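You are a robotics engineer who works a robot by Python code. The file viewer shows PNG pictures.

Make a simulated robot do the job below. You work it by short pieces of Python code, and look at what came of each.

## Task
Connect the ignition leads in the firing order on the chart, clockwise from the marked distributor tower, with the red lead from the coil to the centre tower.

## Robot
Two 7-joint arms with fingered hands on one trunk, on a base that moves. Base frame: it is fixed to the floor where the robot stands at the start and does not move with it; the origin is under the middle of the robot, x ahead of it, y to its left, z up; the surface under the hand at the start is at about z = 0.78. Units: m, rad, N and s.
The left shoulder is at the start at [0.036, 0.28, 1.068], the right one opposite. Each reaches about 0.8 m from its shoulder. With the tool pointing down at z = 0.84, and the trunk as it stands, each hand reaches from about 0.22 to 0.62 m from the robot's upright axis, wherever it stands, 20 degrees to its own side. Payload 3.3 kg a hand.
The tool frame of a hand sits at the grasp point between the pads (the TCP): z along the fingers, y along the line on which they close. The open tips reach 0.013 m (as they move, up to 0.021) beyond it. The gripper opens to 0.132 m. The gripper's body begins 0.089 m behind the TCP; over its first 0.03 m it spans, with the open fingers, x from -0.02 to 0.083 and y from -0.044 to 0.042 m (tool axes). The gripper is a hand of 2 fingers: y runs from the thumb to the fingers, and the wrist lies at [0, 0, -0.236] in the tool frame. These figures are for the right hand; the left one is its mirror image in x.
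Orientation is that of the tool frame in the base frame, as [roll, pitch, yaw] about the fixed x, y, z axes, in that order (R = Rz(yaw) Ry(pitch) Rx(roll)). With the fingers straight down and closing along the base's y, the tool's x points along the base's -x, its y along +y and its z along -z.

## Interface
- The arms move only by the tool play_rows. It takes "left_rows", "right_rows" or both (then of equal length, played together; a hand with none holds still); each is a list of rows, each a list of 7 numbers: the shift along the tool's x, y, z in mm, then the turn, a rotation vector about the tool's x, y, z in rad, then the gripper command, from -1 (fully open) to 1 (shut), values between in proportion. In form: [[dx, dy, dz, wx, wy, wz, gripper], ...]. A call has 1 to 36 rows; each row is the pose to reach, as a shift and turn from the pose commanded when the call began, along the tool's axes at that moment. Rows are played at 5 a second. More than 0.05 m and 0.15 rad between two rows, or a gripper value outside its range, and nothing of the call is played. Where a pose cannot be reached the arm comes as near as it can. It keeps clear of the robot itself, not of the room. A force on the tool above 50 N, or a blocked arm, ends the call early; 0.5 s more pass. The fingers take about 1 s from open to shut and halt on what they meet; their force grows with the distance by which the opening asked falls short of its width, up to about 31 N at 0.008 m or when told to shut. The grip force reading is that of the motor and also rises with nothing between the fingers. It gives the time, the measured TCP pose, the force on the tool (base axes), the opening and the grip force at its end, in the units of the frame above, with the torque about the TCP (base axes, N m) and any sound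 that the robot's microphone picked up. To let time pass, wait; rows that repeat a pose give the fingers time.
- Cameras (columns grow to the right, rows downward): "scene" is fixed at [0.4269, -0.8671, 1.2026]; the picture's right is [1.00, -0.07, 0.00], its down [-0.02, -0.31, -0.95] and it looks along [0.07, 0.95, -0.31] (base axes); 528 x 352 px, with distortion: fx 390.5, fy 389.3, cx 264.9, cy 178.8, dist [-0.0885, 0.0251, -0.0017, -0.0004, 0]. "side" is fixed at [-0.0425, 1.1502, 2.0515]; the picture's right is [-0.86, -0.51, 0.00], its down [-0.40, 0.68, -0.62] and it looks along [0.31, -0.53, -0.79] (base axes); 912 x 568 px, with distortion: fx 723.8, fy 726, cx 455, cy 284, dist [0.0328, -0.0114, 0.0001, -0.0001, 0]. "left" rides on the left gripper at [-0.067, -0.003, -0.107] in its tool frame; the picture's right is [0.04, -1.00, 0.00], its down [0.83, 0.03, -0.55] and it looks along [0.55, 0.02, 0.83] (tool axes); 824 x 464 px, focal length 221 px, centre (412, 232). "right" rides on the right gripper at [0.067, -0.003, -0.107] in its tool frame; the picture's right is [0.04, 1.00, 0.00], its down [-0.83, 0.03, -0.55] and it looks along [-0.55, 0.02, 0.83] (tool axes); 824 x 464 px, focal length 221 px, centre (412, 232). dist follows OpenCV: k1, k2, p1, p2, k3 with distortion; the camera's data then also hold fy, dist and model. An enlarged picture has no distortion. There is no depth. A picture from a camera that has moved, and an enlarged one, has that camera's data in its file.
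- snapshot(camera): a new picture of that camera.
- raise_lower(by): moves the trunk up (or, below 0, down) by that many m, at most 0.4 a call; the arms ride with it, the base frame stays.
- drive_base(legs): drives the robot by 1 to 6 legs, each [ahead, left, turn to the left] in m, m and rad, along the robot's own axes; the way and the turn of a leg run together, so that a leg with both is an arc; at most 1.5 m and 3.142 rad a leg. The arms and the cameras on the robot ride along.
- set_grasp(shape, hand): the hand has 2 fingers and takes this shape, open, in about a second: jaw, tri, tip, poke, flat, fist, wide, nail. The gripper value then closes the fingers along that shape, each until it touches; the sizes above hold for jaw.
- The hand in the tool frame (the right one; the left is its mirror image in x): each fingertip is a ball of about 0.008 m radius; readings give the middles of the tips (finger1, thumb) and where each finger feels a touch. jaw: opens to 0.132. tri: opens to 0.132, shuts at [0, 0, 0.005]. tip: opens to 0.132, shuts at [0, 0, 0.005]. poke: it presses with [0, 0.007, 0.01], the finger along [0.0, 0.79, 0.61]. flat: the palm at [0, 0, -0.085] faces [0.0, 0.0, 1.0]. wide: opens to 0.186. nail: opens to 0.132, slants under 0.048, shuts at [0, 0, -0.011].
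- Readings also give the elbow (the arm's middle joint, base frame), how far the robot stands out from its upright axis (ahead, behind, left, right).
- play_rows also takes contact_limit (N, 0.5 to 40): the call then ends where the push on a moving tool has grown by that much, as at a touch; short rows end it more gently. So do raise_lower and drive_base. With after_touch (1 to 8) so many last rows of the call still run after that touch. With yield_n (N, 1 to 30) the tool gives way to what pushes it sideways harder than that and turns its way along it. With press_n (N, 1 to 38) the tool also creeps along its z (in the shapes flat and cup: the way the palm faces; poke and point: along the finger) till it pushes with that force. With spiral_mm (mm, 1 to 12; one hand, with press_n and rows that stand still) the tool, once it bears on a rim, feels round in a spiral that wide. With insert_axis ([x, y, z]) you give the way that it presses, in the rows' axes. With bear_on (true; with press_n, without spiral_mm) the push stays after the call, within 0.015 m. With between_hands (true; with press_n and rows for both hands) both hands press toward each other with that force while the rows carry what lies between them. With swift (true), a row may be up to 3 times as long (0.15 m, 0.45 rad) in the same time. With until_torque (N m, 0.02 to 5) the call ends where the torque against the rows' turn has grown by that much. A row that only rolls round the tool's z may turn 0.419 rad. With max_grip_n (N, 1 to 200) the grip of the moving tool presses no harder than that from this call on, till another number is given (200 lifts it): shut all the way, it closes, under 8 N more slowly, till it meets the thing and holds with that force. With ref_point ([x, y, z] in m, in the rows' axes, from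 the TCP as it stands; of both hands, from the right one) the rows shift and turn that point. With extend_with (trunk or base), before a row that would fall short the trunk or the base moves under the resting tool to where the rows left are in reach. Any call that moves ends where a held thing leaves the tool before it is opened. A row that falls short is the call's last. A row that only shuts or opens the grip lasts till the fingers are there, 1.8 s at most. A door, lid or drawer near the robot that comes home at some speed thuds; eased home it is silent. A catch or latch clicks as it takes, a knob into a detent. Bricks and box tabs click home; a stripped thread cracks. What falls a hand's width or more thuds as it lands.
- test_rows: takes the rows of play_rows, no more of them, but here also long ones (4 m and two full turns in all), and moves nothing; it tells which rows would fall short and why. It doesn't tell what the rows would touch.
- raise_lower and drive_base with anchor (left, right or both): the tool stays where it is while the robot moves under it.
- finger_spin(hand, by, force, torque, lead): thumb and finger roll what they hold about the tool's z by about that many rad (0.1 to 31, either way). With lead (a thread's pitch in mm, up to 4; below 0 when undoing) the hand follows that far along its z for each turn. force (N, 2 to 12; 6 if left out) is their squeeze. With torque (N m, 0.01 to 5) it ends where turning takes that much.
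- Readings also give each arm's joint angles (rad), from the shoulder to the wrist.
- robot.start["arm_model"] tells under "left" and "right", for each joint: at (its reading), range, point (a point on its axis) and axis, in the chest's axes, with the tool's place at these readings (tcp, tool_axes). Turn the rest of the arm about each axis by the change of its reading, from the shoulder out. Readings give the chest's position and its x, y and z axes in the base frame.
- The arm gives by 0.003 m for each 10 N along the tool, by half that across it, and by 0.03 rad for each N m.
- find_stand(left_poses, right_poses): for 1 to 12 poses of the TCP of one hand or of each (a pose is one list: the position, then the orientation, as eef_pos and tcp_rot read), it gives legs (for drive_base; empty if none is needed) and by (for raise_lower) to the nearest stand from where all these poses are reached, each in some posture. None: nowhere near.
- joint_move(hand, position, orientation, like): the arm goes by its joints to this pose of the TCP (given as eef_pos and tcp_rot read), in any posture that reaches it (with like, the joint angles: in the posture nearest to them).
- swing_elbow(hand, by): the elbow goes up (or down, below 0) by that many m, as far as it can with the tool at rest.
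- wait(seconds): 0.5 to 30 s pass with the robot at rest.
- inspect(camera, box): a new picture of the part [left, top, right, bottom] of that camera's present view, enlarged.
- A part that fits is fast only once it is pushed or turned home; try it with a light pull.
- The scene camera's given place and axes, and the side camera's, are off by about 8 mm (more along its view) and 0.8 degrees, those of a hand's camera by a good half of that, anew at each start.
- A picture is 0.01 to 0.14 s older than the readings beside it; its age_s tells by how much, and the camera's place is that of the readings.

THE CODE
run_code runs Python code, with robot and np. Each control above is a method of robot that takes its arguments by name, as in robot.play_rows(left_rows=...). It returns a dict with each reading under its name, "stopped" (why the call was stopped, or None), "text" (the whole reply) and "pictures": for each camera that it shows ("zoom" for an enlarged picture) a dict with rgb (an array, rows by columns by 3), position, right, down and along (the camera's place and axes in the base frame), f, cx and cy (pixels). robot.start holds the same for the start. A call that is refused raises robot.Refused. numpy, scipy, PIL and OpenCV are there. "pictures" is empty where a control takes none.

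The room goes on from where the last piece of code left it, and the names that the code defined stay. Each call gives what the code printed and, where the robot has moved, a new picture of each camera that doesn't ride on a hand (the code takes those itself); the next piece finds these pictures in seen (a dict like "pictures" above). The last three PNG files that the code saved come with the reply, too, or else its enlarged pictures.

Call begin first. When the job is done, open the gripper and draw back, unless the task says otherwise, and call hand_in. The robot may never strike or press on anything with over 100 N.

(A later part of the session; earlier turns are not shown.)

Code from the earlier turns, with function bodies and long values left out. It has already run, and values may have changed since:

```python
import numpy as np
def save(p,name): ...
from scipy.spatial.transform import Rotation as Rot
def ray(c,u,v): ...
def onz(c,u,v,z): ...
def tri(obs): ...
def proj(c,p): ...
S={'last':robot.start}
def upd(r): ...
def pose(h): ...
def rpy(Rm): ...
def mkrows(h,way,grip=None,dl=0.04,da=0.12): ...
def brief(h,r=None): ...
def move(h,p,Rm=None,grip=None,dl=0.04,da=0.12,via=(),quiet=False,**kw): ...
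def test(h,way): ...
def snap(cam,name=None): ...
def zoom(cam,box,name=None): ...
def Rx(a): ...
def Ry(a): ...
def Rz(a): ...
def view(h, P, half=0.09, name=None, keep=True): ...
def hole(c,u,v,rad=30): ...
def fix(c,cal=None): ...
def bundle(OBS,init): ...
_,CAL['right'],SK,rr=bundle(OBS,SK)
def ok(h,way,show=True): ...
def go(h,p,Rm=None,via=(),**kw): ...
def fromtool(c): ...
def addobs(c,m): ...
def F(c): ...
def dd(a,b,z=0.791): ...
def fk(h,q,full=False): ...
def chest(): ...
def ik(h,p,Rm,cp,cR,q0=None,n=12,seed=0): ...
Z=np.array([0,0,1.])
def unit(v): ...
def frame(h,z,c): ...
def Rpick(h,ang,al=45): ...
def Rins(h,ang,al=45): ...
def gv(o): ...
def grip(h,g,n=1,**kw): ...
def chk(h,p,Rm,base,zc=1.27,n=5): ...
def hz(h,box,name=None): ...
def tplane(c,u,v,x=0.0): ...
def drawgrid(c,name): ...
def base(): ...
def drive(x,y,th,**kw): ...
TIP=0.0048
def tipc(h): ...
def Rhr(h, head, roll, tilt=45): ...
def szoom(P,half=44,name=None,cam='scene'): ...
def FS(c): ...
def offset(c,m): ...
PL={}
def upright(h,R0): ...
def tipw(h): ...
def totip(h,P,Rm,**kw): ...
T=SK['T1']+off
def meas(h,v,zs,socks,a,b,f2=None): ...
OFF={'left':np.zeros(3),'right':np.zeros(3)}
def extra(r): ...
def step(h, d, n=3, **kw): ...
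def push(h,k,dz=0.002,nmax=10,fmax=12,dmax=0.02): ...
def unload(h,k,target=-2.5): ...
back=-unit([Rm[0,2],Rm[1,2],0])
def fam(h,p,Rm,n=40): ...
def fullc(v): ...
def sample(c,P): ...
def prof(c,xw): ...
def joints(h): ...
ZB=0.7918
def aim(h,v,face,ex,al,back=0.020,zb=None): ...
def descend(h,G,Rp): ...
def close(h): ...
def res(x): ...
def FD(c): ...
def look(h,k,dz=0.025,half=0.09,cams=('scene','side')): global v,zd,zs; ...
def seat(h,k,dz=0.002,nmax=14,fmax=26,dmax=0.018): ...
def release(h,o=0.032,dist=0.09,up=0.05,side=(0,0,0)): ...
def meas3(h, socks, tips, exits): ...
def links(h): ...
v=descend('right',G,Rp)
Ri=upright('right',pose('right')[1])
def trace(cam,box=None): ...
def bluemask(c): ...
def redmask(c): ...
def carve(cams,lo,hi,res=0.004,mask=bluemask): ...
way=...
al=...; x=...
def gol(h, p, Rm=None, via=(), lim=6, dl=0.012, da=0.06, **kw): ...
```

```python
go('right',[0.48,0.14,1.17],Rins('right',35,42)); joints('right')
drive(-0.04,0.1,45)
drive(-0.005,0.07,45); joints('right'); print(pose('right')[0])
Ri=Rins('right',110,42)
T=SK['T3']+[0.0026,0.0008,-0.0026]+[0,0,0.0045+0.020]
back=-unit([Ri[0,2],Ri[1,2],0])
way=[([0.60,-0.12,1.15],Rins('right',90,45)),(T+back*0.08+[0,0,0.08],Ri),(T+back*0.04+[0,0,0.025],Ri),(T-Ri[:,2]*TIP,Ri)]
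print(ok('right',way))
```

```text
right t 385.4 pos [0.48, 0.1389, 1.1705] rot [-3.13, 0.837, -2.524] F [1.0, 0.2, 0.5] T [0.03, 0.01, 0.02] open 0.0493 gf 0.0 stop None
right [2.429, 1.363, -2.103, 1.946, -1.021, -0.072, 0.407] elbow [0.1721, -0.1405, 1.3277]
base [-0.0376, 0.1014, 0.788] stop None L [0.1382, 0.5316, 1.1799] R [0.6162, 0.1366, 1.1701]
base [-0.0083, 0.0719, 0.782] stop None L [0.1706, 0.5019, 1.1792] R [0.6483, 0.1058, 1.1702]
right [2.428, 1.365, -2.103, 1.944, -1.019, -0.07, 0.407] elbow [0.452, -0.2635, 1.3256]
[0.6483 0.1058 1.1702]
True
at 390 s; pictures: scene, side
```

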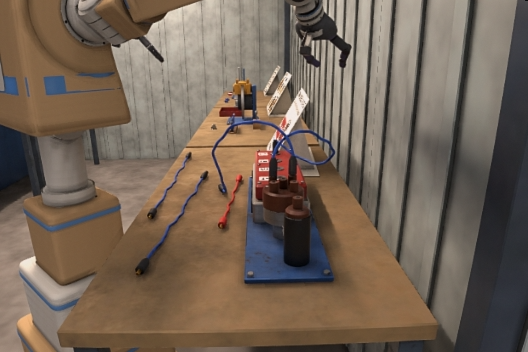

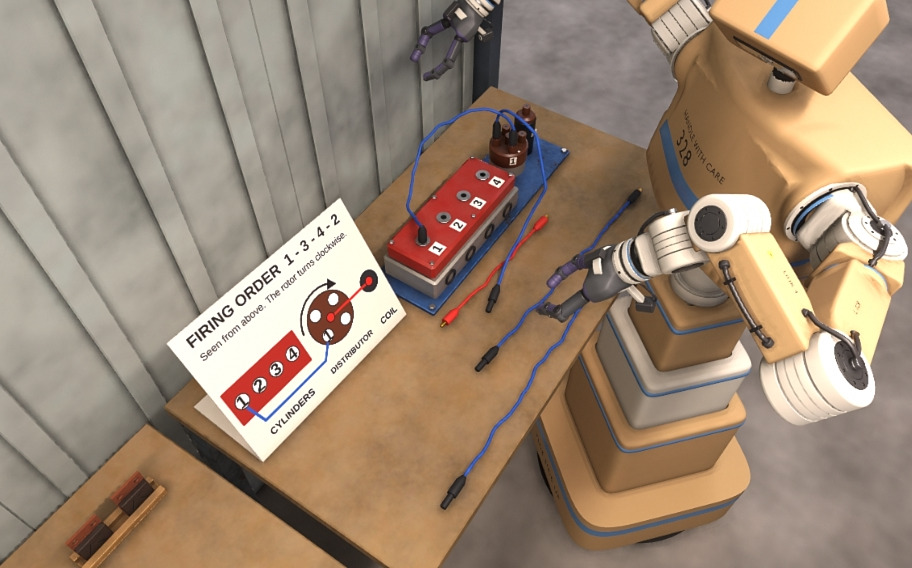

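```python
go('right',*way[0],grip=gv(0.032),dl=0.025)
gol('right',*way[2],via=way[1:2]); joints('right')
look('right','T3',0.025,0.10)
```

```text
right t 392.0 pos [0.6013, -0.1191, 1.1505] rot [-3.136, 0.791, -1.565] F [0.3, 0.1, 0.5] T [0.01, 0.0, 0.01] open 0.0293 gf 0.1 stop None
right t 400.4 pos [0.5546, -0.07, 0.9794] rot [3.137, 0.841, -1.226] F [-0.3, 1.4, 0.3] T [0.0, -0.02, 0.01] open 0.0293 gf 0.1 stop None
right [0.637, 1.672, -1.075, 1.442, -0.808, 0.934, -1.122] elbow [0.4214, -0.3172, 1.2828]
hand: hole [417.1256 129.8657] tip [427.9108  39.2047]
scene: hole [288.8093 229.0864] tip [334.9392 262.1542]
side: hole [453.1798 342.0084] tip [470.6819 282.3602]
at 400 s; pictures: scene, side, a0.png, a1.png, a2.png
```

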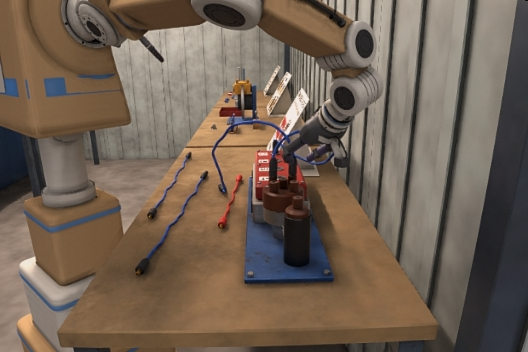

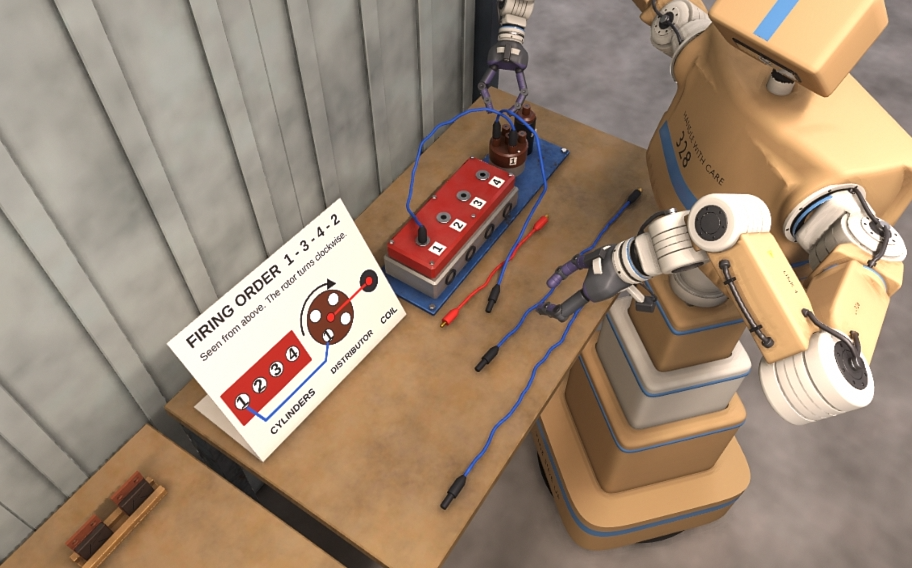

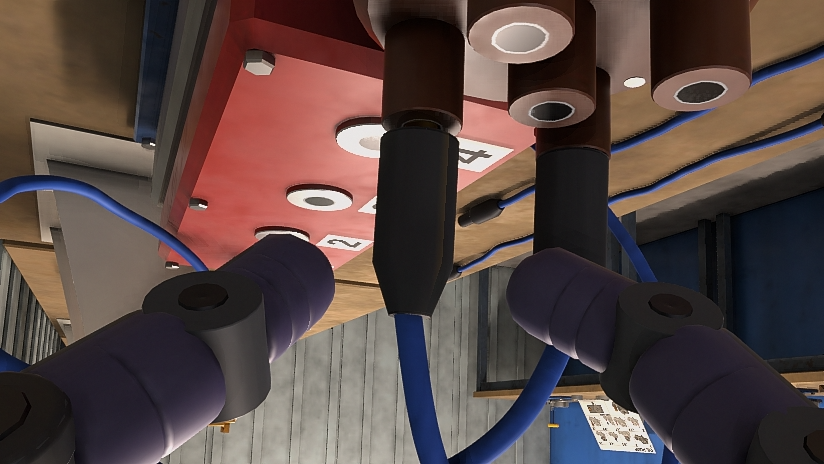

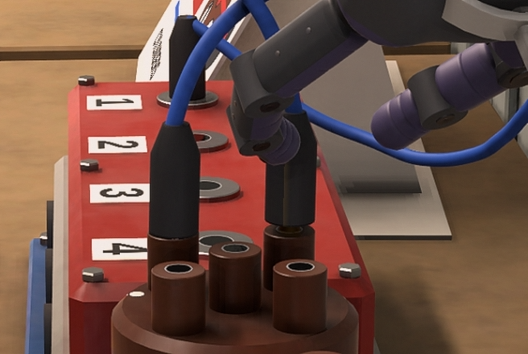

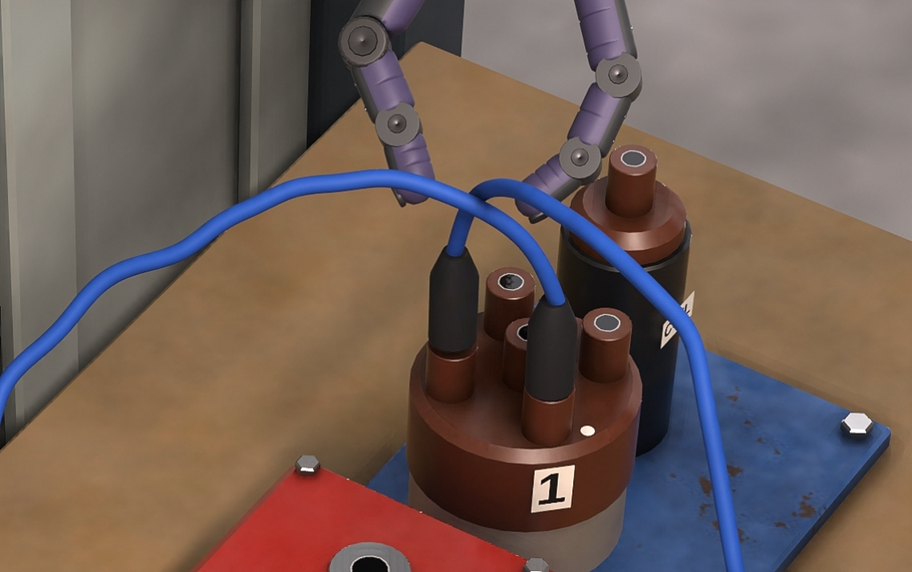

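```python
off=offset(v,dict(T4=(520,38),C=(551,111),T2=(701,92),c3=(319,201))); OFF['right']=off
T=SK['T3']+off+[0.0005,0,0.004+0.020]
gol('right',T-Ri[:,2]*0.004,Ri,via=[(T+back*0.015+[0,0,0.004]-Ri[:,2]*0.004,Ri)],dl=0.005,lim=4)
look('right','T3',0.025,0.10,cams=('side',))
```

```text
offset [ 0.0027 -0.0001 -0.0028] res [ 0.6  1.3 -1.3 -0.5  1.   0.5 -1.1 -3.4]
right t 403.2 pos [0.543, -0.0366, 0.9549] rot [-3.138, 0.839, -1.213] F [0.5, 0.3, 0.0] T [0.02, -0.05, 0.01] open 0.0293 gf 0.1 stop None
hand: hole [413.1914 131.2512] tip [414.5886  27.6754]
side: hole [453.1798 342.0084] tip [448.4896 390.367 ]
at 403 s; pictures: scene, side, a0.png, a2.png
```

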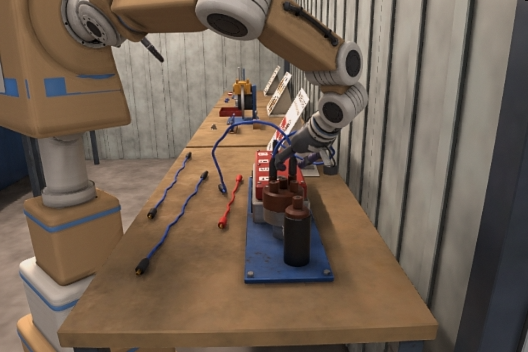

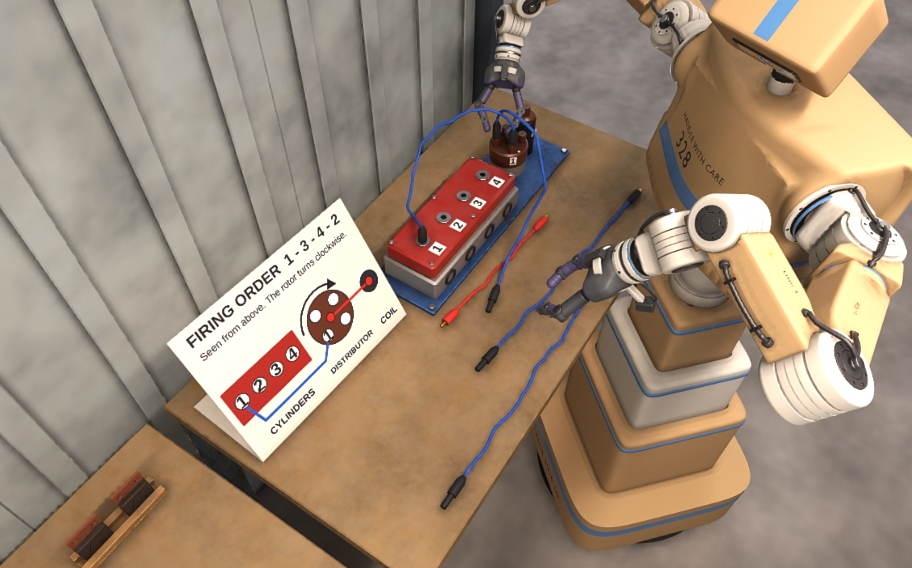

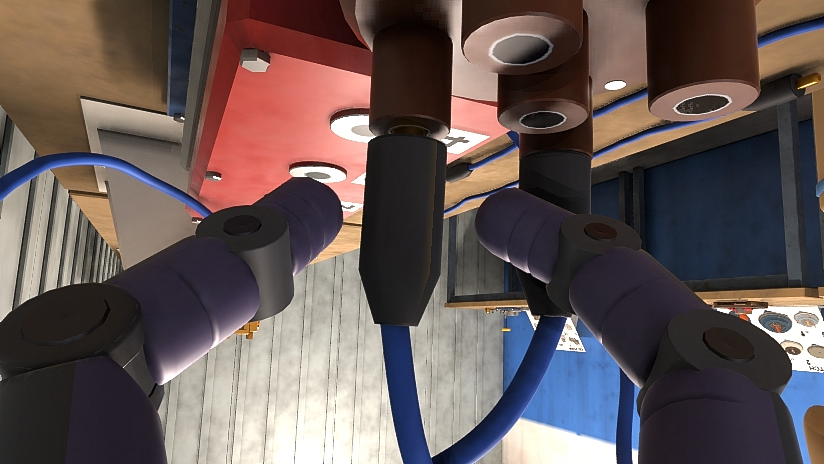

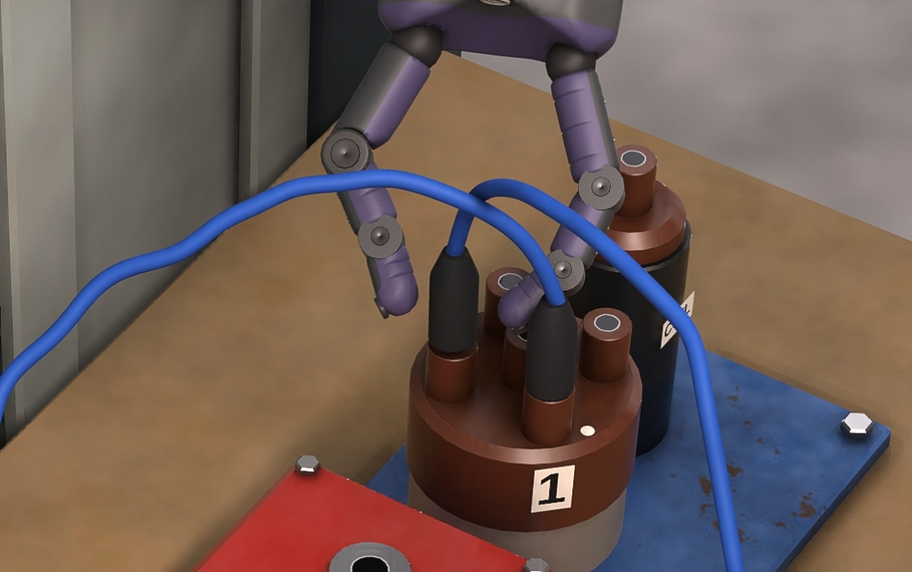

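```python
step('right',[0.0013,0.0005,0],2)
grip('right',gv(0.02),2); r=grip('right',1.0,3); print(r.get('right_touch'))
p,Rm=pose('right'); PL['right']=dict(tip=Rm.T@(SK['T3']+OFF['right']-[0,0,0.010]-p),ax=-Rm.T@Z)
sn=seat('right','T3',fmax=24)
if sn:
    SEAT=(SK['T3']+OFF['right']-tipw('right'))[2]-0.001; unload('right','T3')
look('right','T3',0.025,0.10)
```

```text
right t 405.0 pos [0.5433, -0.0365, 0.9553] rot [-3.139, 0.836, -1.213] F [-0.1, -0.1, -0.3] T [0.0, -0.01, 0.0] open 0.0191 gf 0.0 stop None
  tips [[-0.0002, 0.0166, 0.005], [0.0002, -0.018, 0.005]]
right t 406.2 pos [0.5435, -0.0362, 0.9548] rot [-3.141, 0.837, -1.212] F [0.0, 1.5, -0.4] T [0.04, 0.0, 0.0] open 0.0156 gf 30.6 stop None
  tips [[-0.0001, 0.015, 0.0041], [-0.0001, -0.0122, 0.0033]]
[[0.0001, 0.0114, 0.0037], [-0.0003, -0.008, 0.0039]]
[-0.1 -0.9  9.6] [-0.44  1.37  3.17] 0.0157 None []
[-0.1 -1.   9.8] [-1.48  1.29  6.21] 0.0157 None []
[-0.4 -1.2 10.1] [-1.78  0.58 11.29] 0.0158 None []
[-0.1 -1.  13.2] [-1.42  0.63 10.14] 0.0158 None []
[-0.9 -1.  14.2] [-1.66  0.26 10.55] 0.0158 None []
[-0.9 -1.3 14.7] [-1.59  0.17 15.07] 0.0157 None []
[-0.9 -1.7 16.8] [-1.92  1.7  20.38] 0.0158 None []
[-0.8 -1.9 17.2] [-1.55  1.09 25.04] 0.0164 None []
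hand: hole [416.5664 138.2771] tip [413.3572  70.9248]
scene: hole [288.8093 229.0864] tip [289.4279 270.5165]
side: hole [453.1798 342.0084] tip [446.7004 377.8545]
at 412 s; pictures: scene, side, a0.png, a1.png, a2.png
```

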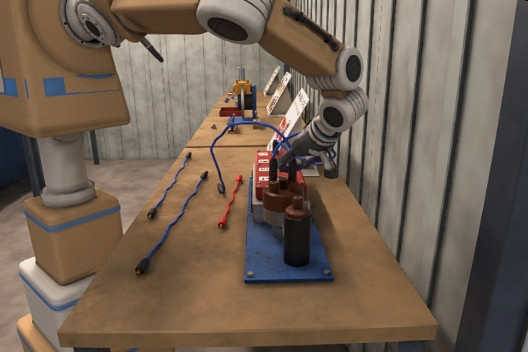

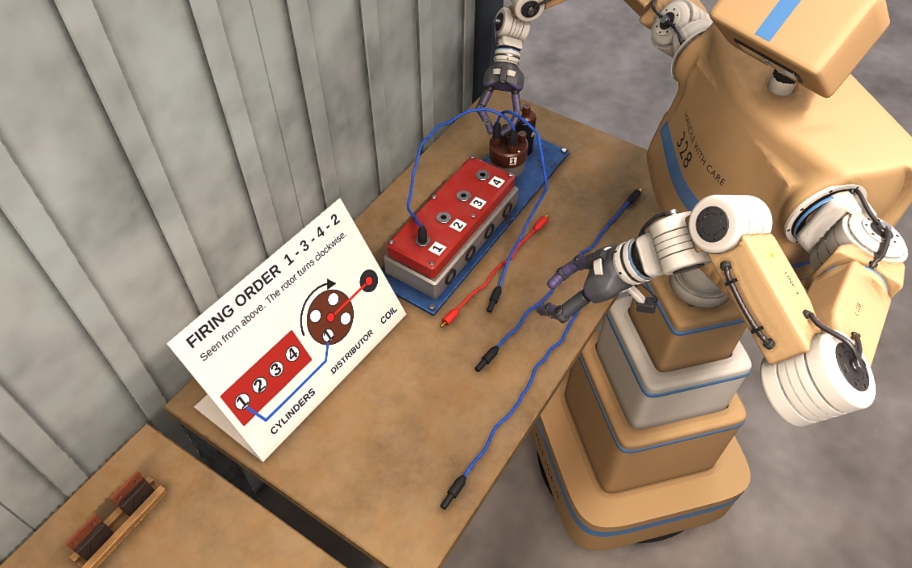

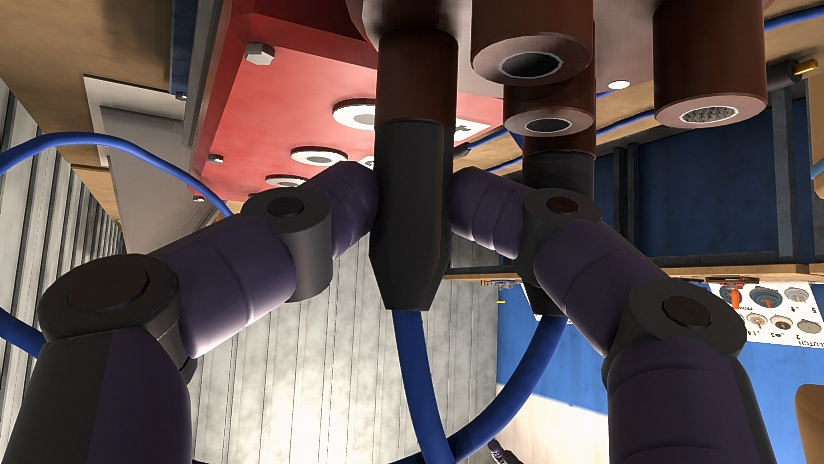

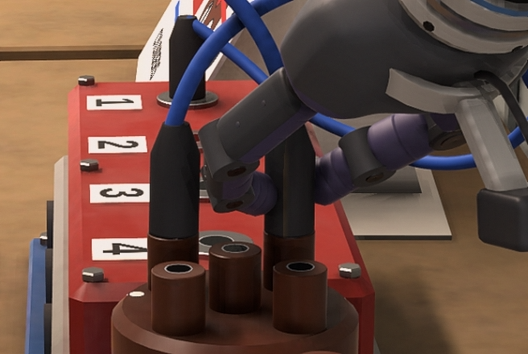

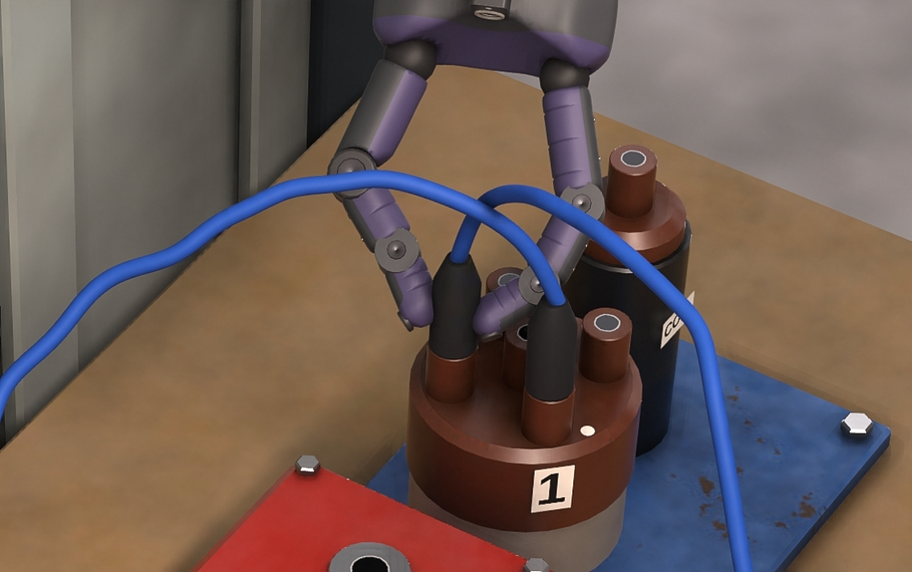

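```python
SEAT=0.015; unload('right','T3',target=-5.5)
v=view('right',SK['T3']+[0,0,0.01],0.06,'a0.png',keep=False)
for i in range(7):
    r=step('right',[0,0,-0.002]); print(((SK['T3']+OFF['right']-tipw('right'))*1000).round(1),r['right_mean force'],extra(r))
    if r['right_mean force'][2]>14: break
v=view('right',SK['T3']+[0,0,0.01],0.06,'a1.png',keep=False)
```

```text
[-0.7 -1.6 16.6] [0.78, 1.83, 16.14] []
[-0.1  0.6 14.8] [0.56, 3.19, 6.62] []
[-0.2  1.  14.3] [-0.44, 3.3, -0.3] []
[ 0.1 -0.7 13.6] [-0.59, 2.23, -0.97] []
[-1.  -0.7 12.6] [-0.45, 1.23, -4.15] []
[ 0.5  0.  12.4] [-0.46, 0.93, -4.74] []
[-0.8 -0.1 11.2] [-0.92, 0.24, -4.65] []
[0.6 0.3 8.4] [-0.99, 0.35, -1.94] []
[0.6 0.4 8.7] [-1.26, 0.74, 0.77] []
[-0.5 -0.2  8.3] [-1.07, 0.87, 5.76] []
[-0.5 -0.1  9.9] [-1.34, 0.75, 8.83] []
[ 0.5 -0.3 10.1] [-0.71, 0.43, 11.52] []
[-0.2 -0.4 13.1] [-1.07, 0.59, 9.41] []
[-0.4  0.5 14.5] [-1.79, 0.5, 11.37] []
[-0.4  0.2 14.8] [-1.92, 1.74, 13.41] []
at 423 s; pictures: scene, side, a0.png, a1.png
```

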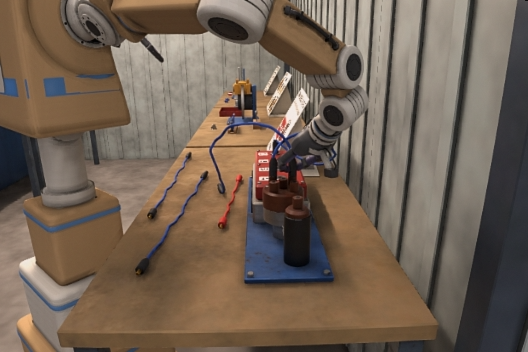

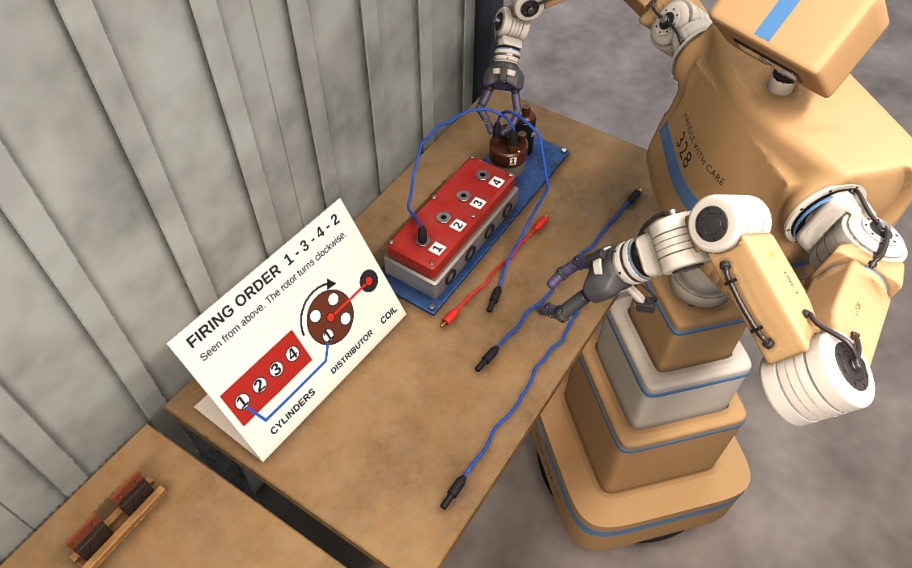

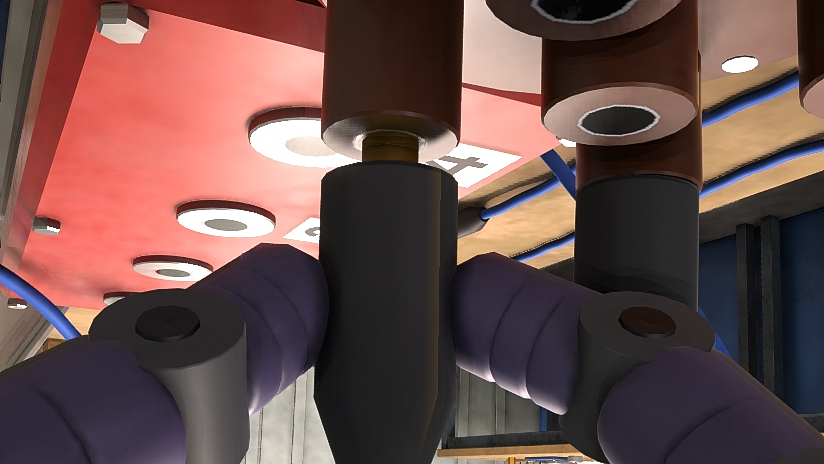

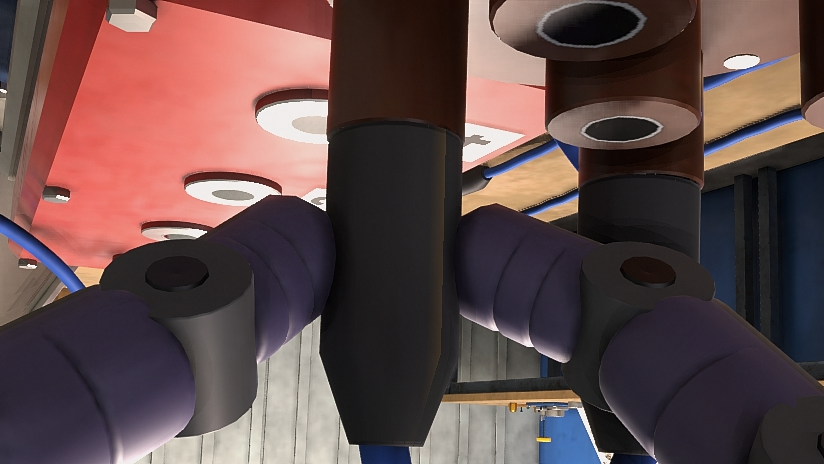

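```python
popped=False
for i in range(16):
    r=step('right',[0,0,0.002]); d=(SK['T3']+OFF['right']-tipw('right')); print((d*1000).round(1),r['right_mean force'],extra(r))
    if 'pop' in r['text']: popped=True; break
    if d[2]<0.001: break
look('right','T3',0.02,0.08)
```

```text
[-0.3  0.3 14.7] [-1.24, 1.42, 12.01] []
[-0.3  0.5 14.4] [-1.82, 2.29, 7.1] []
[-0.2  0.6 14.2] [-0.94, 1.5, 2.61] []
[-0.8 -1.6 13.9] [-0.07, 2.14, -0.33] []
[-0.7 -1.5 13.5] [-0.43, 2.16, -1.72] []
[-0.2 -0.6 11.5] [-0.83, 0.89, -4.38] []
[0.6 0.1 7.5] [-1.44, 0.67, -2.51] []
[ 0.5 -0.2  7.3] [-0.97, 1.2, -3.67] []
[-0.4  0.4  3.8] [-1.09, 1.0, -0.9] ['heard: pop']
hand: hole [407.9777 133.2893] tip [407.6435 112.8071]
scene: hole [288.8093 217.2864] tip [289.8209 227.1977]
side: hole [453.1798 330.2084] tip [452.3147 336.75  ]
at 430 s; pictures: scene, side, a0.png, a1.png, a2.png
```

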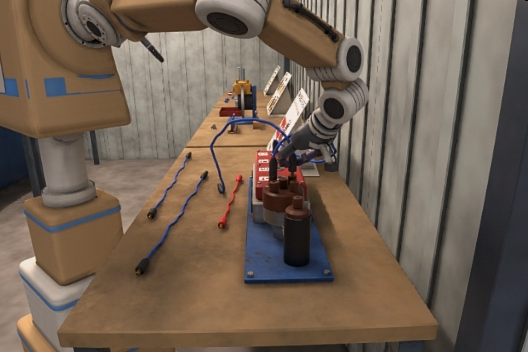

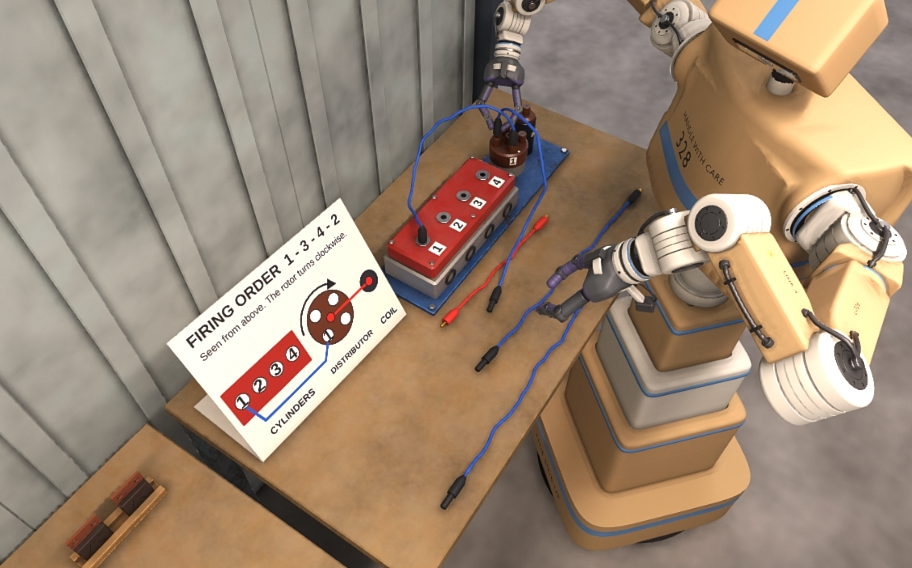

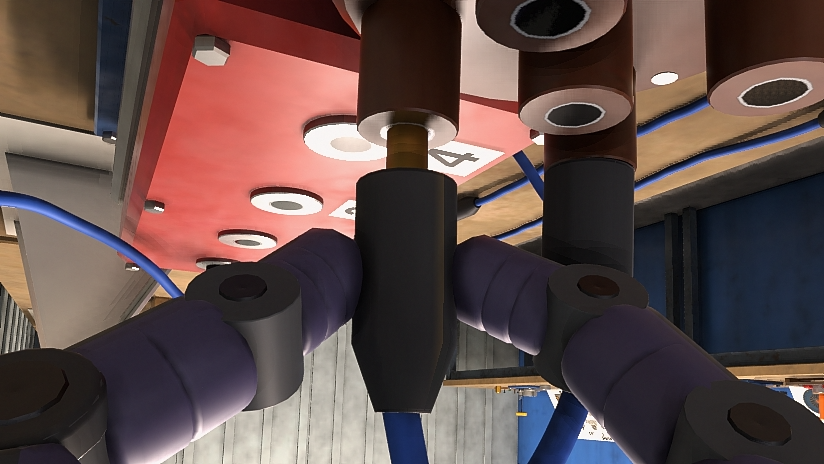

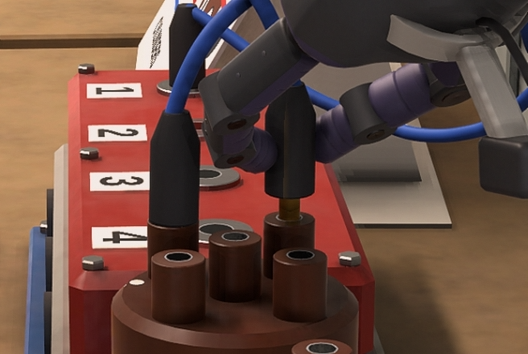

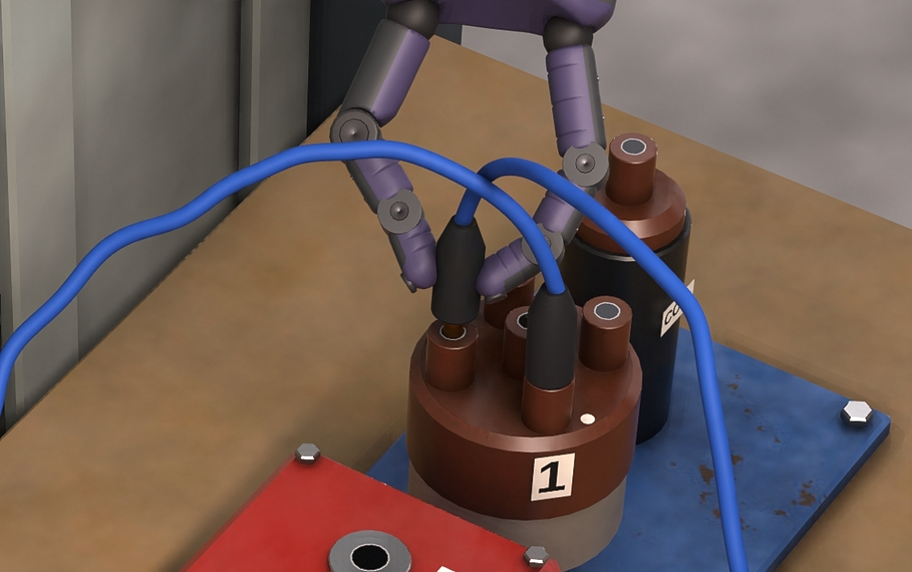

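```python
step('right',[-0.0003,0.001,0])
sn=seat('right','T3',nmax=16,fmax=22)
def relax(h,k):
    for i in range(12):
        f=S['last'].get(h+'_mean force',S['last'][h+'_wrist_force'])[2]
        if f<2.5: break
        r=step(h,[0,0,float(np.clip(f/2.2*0.001*0.5,0.001,0.003))]); print(((SK[k]+OFF[h]-tipw(h))*1000).round(1),r.get(h+'_mean force'),extra(r))
def letgo(h,o=0.032,dist=0.08,up=0.05,side=(0,0,0)):
    grip(h,gv(o),2)
    p,Rm=pose(h); back=-unit([Rm[0,2],Rm[1,2],0])
    gol(h,p+back*dist+[0,0,up]+np.array(side),Rm,via=[(p+back*0.025+[0,0,0.010],Rm)],lim=4)
if sn:
    relax('right','T3'); letgo('right',0.03,0.08,0.07)
look('right','T3',0.025,0.08)
```

```text
[ 0.1 -0.1  5. ] [-0.95 -0.1   2.11] 0.0155 None []
[ 0.3 -0.7  5.4] [-0.19  0.49  4.71] 0.0155 None []
[ 0.7 -0.3  7.9] [0.1  0.31 3.36] 0.0155 None []
[-0.5 -0.7  8.4] [-0.96  0.59  6.99] 0.0158 None []
[-1.1 -1.7  8.8] [-0.98 -0.27  8.86] 0.0158 None []
[ 0.1 -0.8 11.3] [-1.44  0.13 11.53] 0.0159 None []
[-0.5 -1.2 13.5] [-1.45  0.13 11.29] 0.0159 None []
[-0.3 -1.5 14.4] [-0.77  0.3  10.54] 0.0159 None ['heard: snap']
[-0.3 -1.6 14.7] [-1.02  0.58 14.3 ] 0.016 None []
[-0.3 -1.4 14.5] [0.58, 0.81, 10.5] []
[-0.2 -1.3 14.1] [-0.48, 1.27, 3.15] []
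[-0.2 -1.2 13.9] [-0.96, 1.83, -0.67] []
right t 441.1 pos [0.5433, -0.0351, 0.9505] rot [-3.139, 0.837, -1.213] F [-0.2, 0.5, 0.0] T [-0.02, 0.03, 0.0] open 0.0278 gf 0.1 stop None
  tips [[0.0001, 0.023, 0.0061], [-0.0001, -0.0231, 0.0052]]
right t 447.0 pos [0.571, -0.1108, 1.0164] rot [-3.141, 0.837, -1.216] F [0.2, 0.9, 0.0] T [0.03, -0.06, -0.06] open 0.0279 gf 0.0 stop None
hand: hole [408.6542 103.9758] tip [417.5048 181.3505]
scene: hole [288.8093 229.0864] tip [402.7724 150.8307]
side: hole [453.1798 342.0084] tip [490.8161 106.9621]
at 447 s; pictures: scene, side, a0.png, a1.png, a2.png
```

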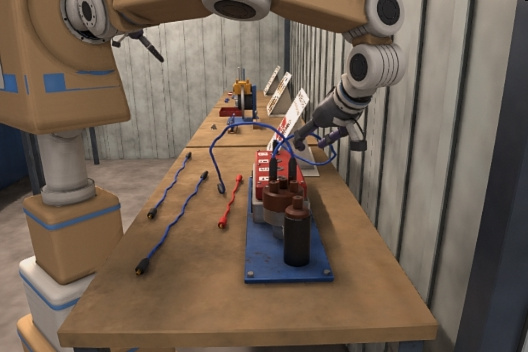

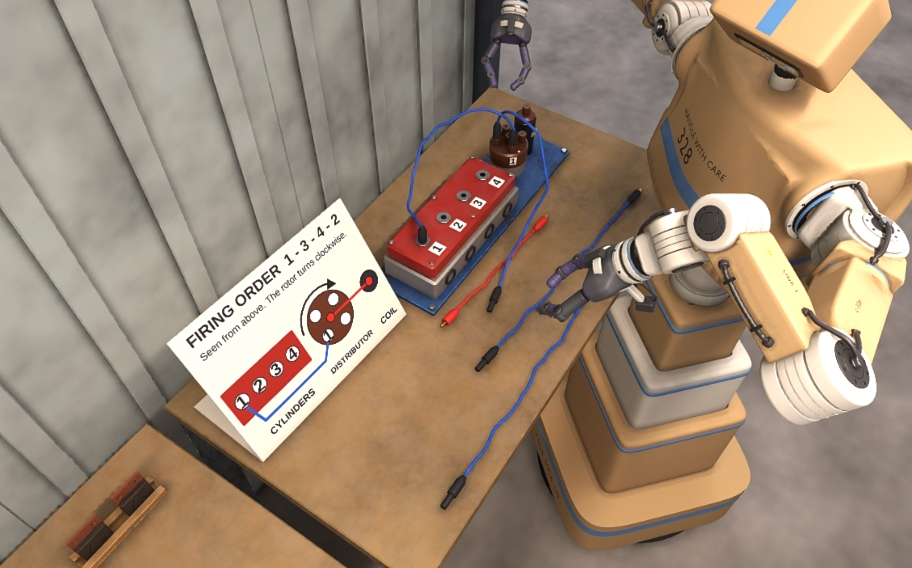

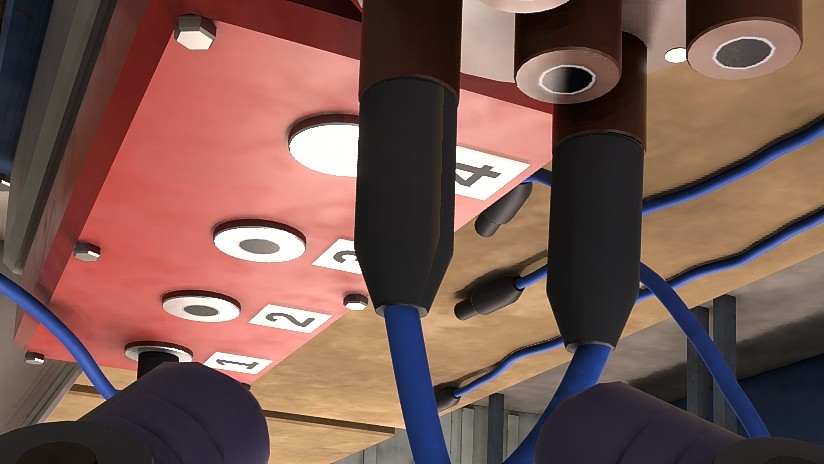

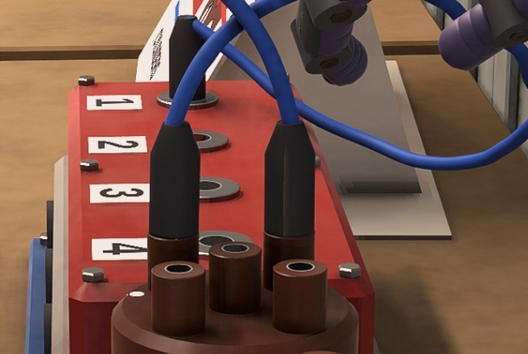

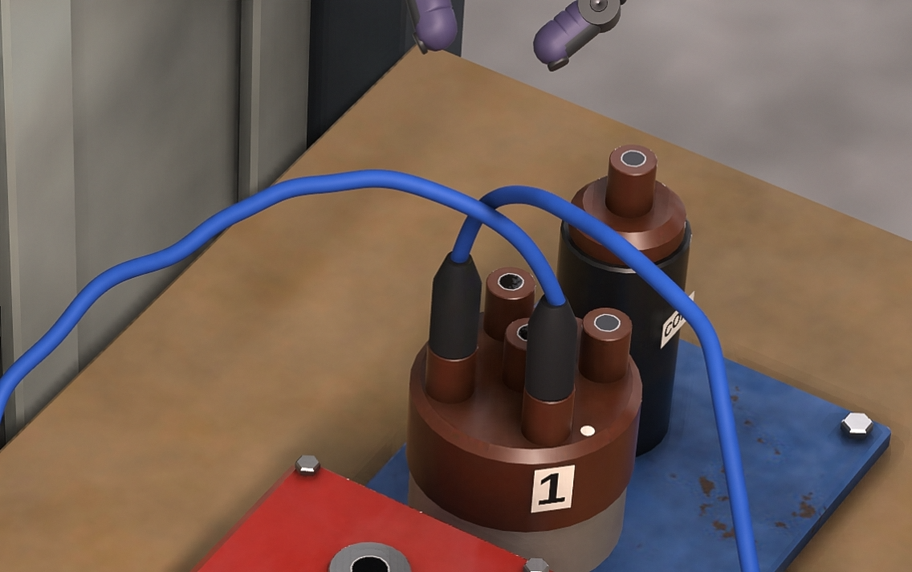

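```python
zd=szoom([0.36,0.25,0.82],76,'a1.png',cam='side')
go('right',[0.56,-0.10,1.18],Rins('right',95,45),via=[([0.59,-0.14,1.12],None)],dl=0.025); joints('right')
go('right',[0.52,0.05,1.19],Rins('right',85,45),dl=0.025); joints('right')
drive(-0.07,0.30,25); joints('right'); print(pose('right')[0])
```

```text
right t 449.3 pos [0.5598, -0.1008, 1.1832] rot [-3.138, 0.782, -1.487] F [0.3, -0.6, 0.3] T [0.01, 0.01, -0.03] open 0.0278 gf 0.0 stop None
right [0.906, 1.948, -0.627, 1.58, -1.382, 0.913, -0.871] elbow [0.365, -0.3472, 1.3485]
right t 451.1 pos [0.52, 0.0496, 1.191] rot [3.138, 0.786, -1.658] F [0.5, 0.6, -0.2] T [-0.01, -0.01, 0.03] open 0.0278 gf 0.0 stop None
right [1.134, 1.702, -0.552, 2.149, -1.187, 0.459, 0.051] elbow [0.4052, -0.327, 1.306]
base [-0.0669, 0.2953, 0.441] stop None L [0.2445, 0.6425, 1.1788] R [0.4194, 0.0981, 1.1922]
right [1.134, 1.703, -0.555, 2.147, -1.182, 0.461, 0.047] elbow [0.1842, -0.219, 1.3051]
[0.4194 0.0981 1.1922]
at 454 s; pictures: scene, side, a1.png
```

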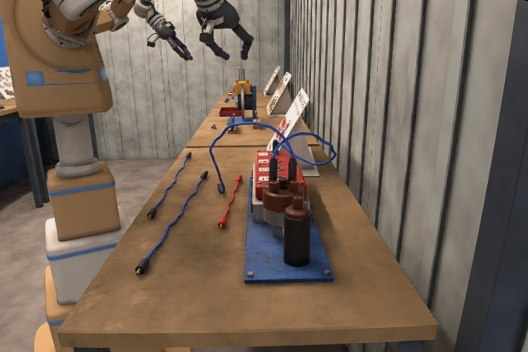

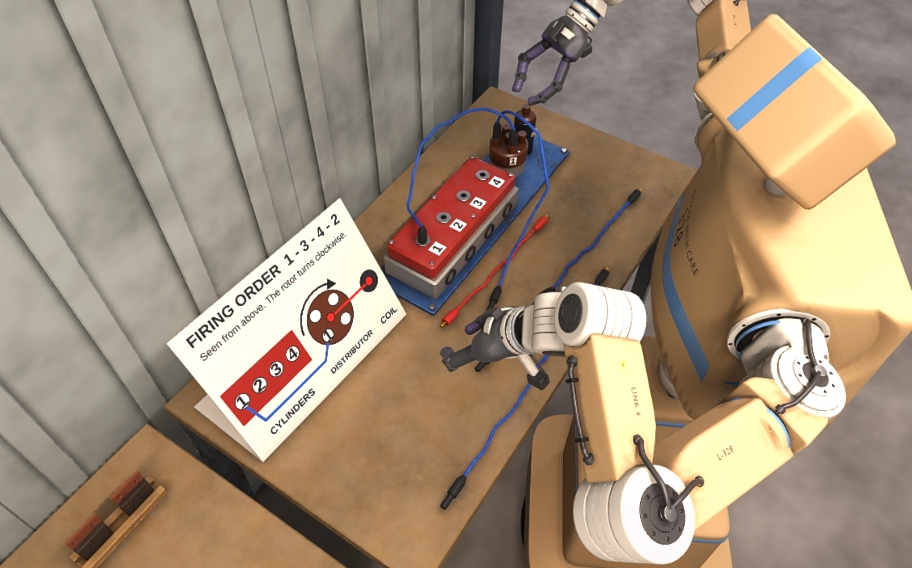

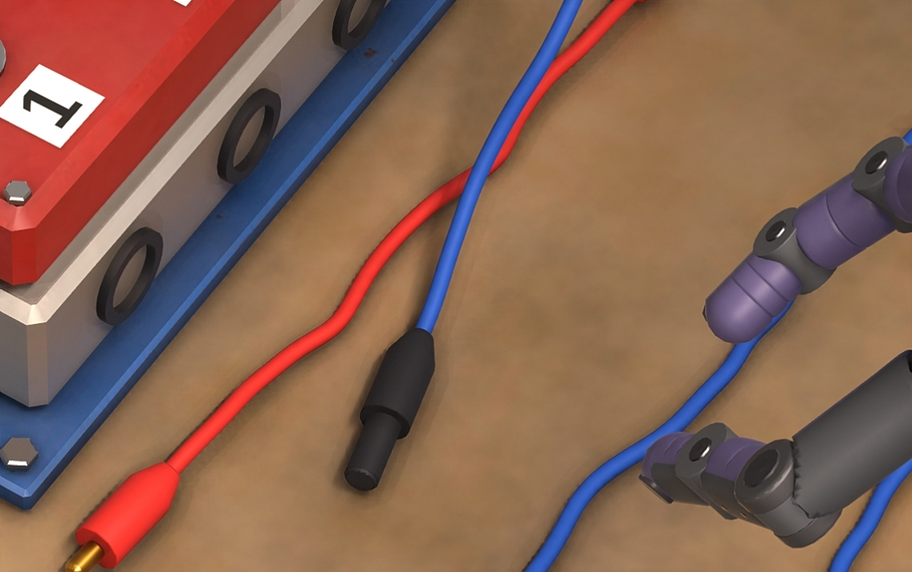

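```python
zs=szoom([0.36,0.26,0.82],44,'a0.png')
Rm=Rhr('right',85,-90,38)
r=upd(robot.joint_move(hand='right',position=[0.40,0.28,1.18],orientation=[float(x) for x in rpy(Rm)],like=[2.11,1.11,-1.587,1.995,-1.175,0.506,1.581])); brief('right'); joints('right')
fd=FD(zd); G=onz(fd,398,381,ZB); print(onz(fd,361,478,ZB),onz(fd,383,422,ZB),onz(fd,424,333,ZB))
Rp=Rpick('right',100,28)
gol('right',G+[0,0.02,0.10],Rp,via=[([0.37,0.33,1.05],Rhr('right',95,-25,30))],dl=0.02,da=0.1,lim=4,grip=gv(0.034)); joints('right')
v=view('right',G,0.10,'a1.png',keep=False); szoom(G+[0,0,0.1],80,'a2.png')
```

```text
right t 456.5 pos [0.4, 0.2793, 1.1802] rot [2.477, -0.005, 3.055] F [0.1, -1.0, 0.7] T [0.02, 0.03, 0.04] open 0.0278 gf 0.0 stop None
right [2.025, 1.023, -1.531, 1.99, -1.157, 0.374, 1.716] elbow [0.3123, -0.092, 1.3497]
[0.3538 0.3189 0.7918] [0.3592 0.293  0.7918] [0.3661 0.2497 0.7918]
right t 469.4 pos [0.3642, 0.2941, 0.8915] rot [3.135, -0.492, 1.748] F [-0.6, 0.0, -0.2] T [-0.02, -0.03, 0.0] open 0.0326 gf 0.1 stop None
right [1.36, 0.84, -1.714, 1.829, -0.841, -0.049, 2.744] elbow [0.345, -0.035, 1.2203]
at 469 s; pictures: scene, side, a0.png, a1.png, a2.png
```

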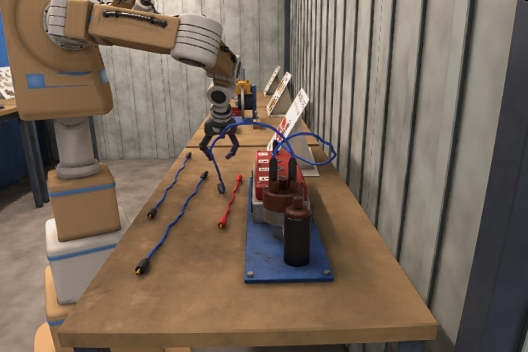

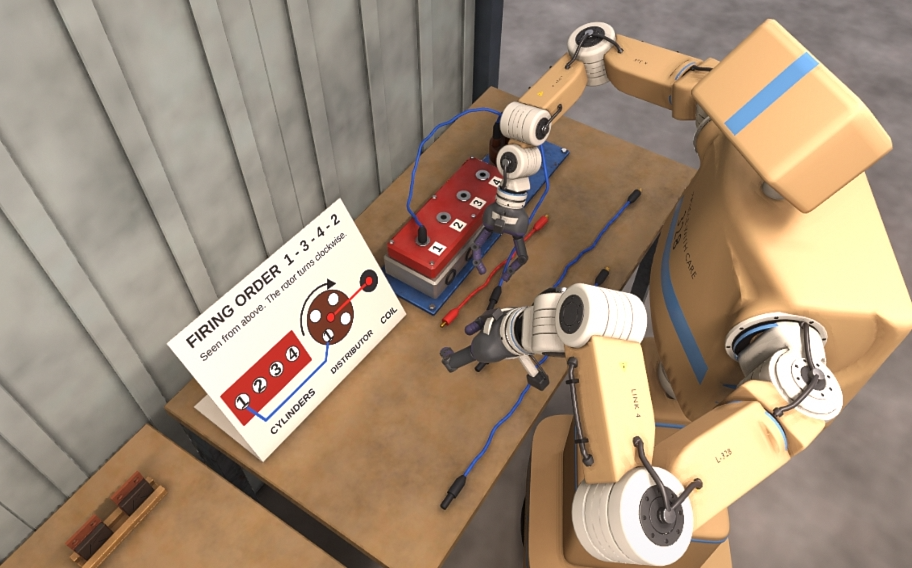

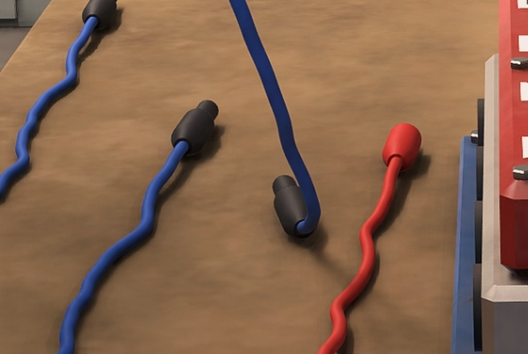

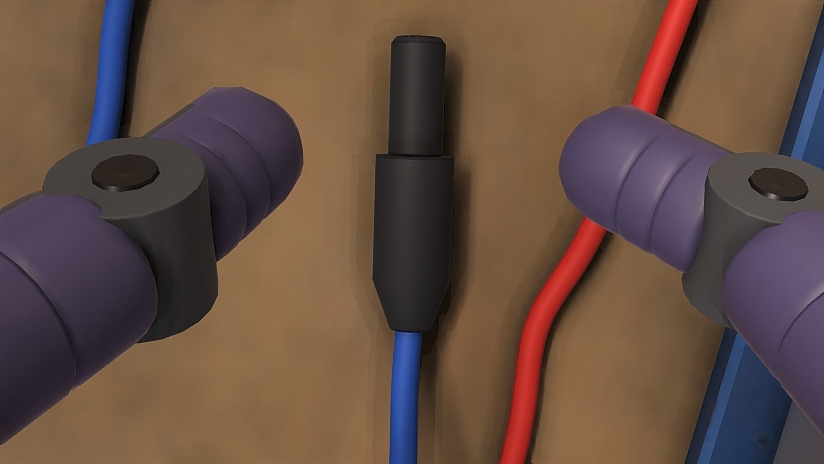

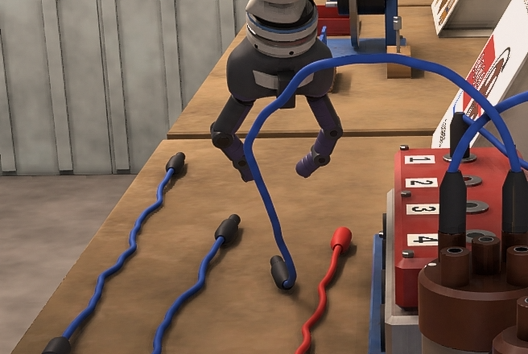

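```python
G,Rp=aim('right',v,(415,157),(409,327),28)
gol('right',G+[0,0,0.03]-Rp[:,2]*TIP,Rp,lim=4)
v=descend('right',G,Rp); joints('right'); szoom(G+[0,0,0.1],80,'a2.png')
```

```text
face [0.362  0.294  0.7918] exit [0.3692 0.254  0.7918] len 0.04063362874460081 heading 100.27103570630698
right t 472.6 pos [0.3659, 0.271, 0.8281] rot [3.138, -0.484, 1.749] F [0.1, -0.1, 0.0] T [-0.01, 0.0, -0.02] open 0.0326 gf 0.0 stop None
right t 474.2 pos [0.3664, 0.2737, 0.8073] rot [-3.134, -0.494, 1.754] F [0.1, -0.5, 0.0] T [0.0, 0.02, -0.03] open 0.0326 gf 0.0 stop None
right t 476.5 pos [0.3661, 0.2725, 0.7955] rot [3.141, -0.49, 1.746] F [-0.4, 0.4, -0.2] T [-0.02, 0.0, -0.03] open 0.0329 gf 0.0 stop stopped in row 9 (right hand): the force on the tool changed by as much as was asked; the commanded pose now lies on the row's line, as far along as the tool got
tipc [0.3657 0.2747 0.7913] err [ 0.1909  0.3731 -0.5352]
right [1.126, 0.796, -1.756, 1.59, -0.644, -0.04, 2.499] elbow [0.3299, -0.0329, 1.168]
at 476 s; pictures: scene, side, a0.png, a2.png
```

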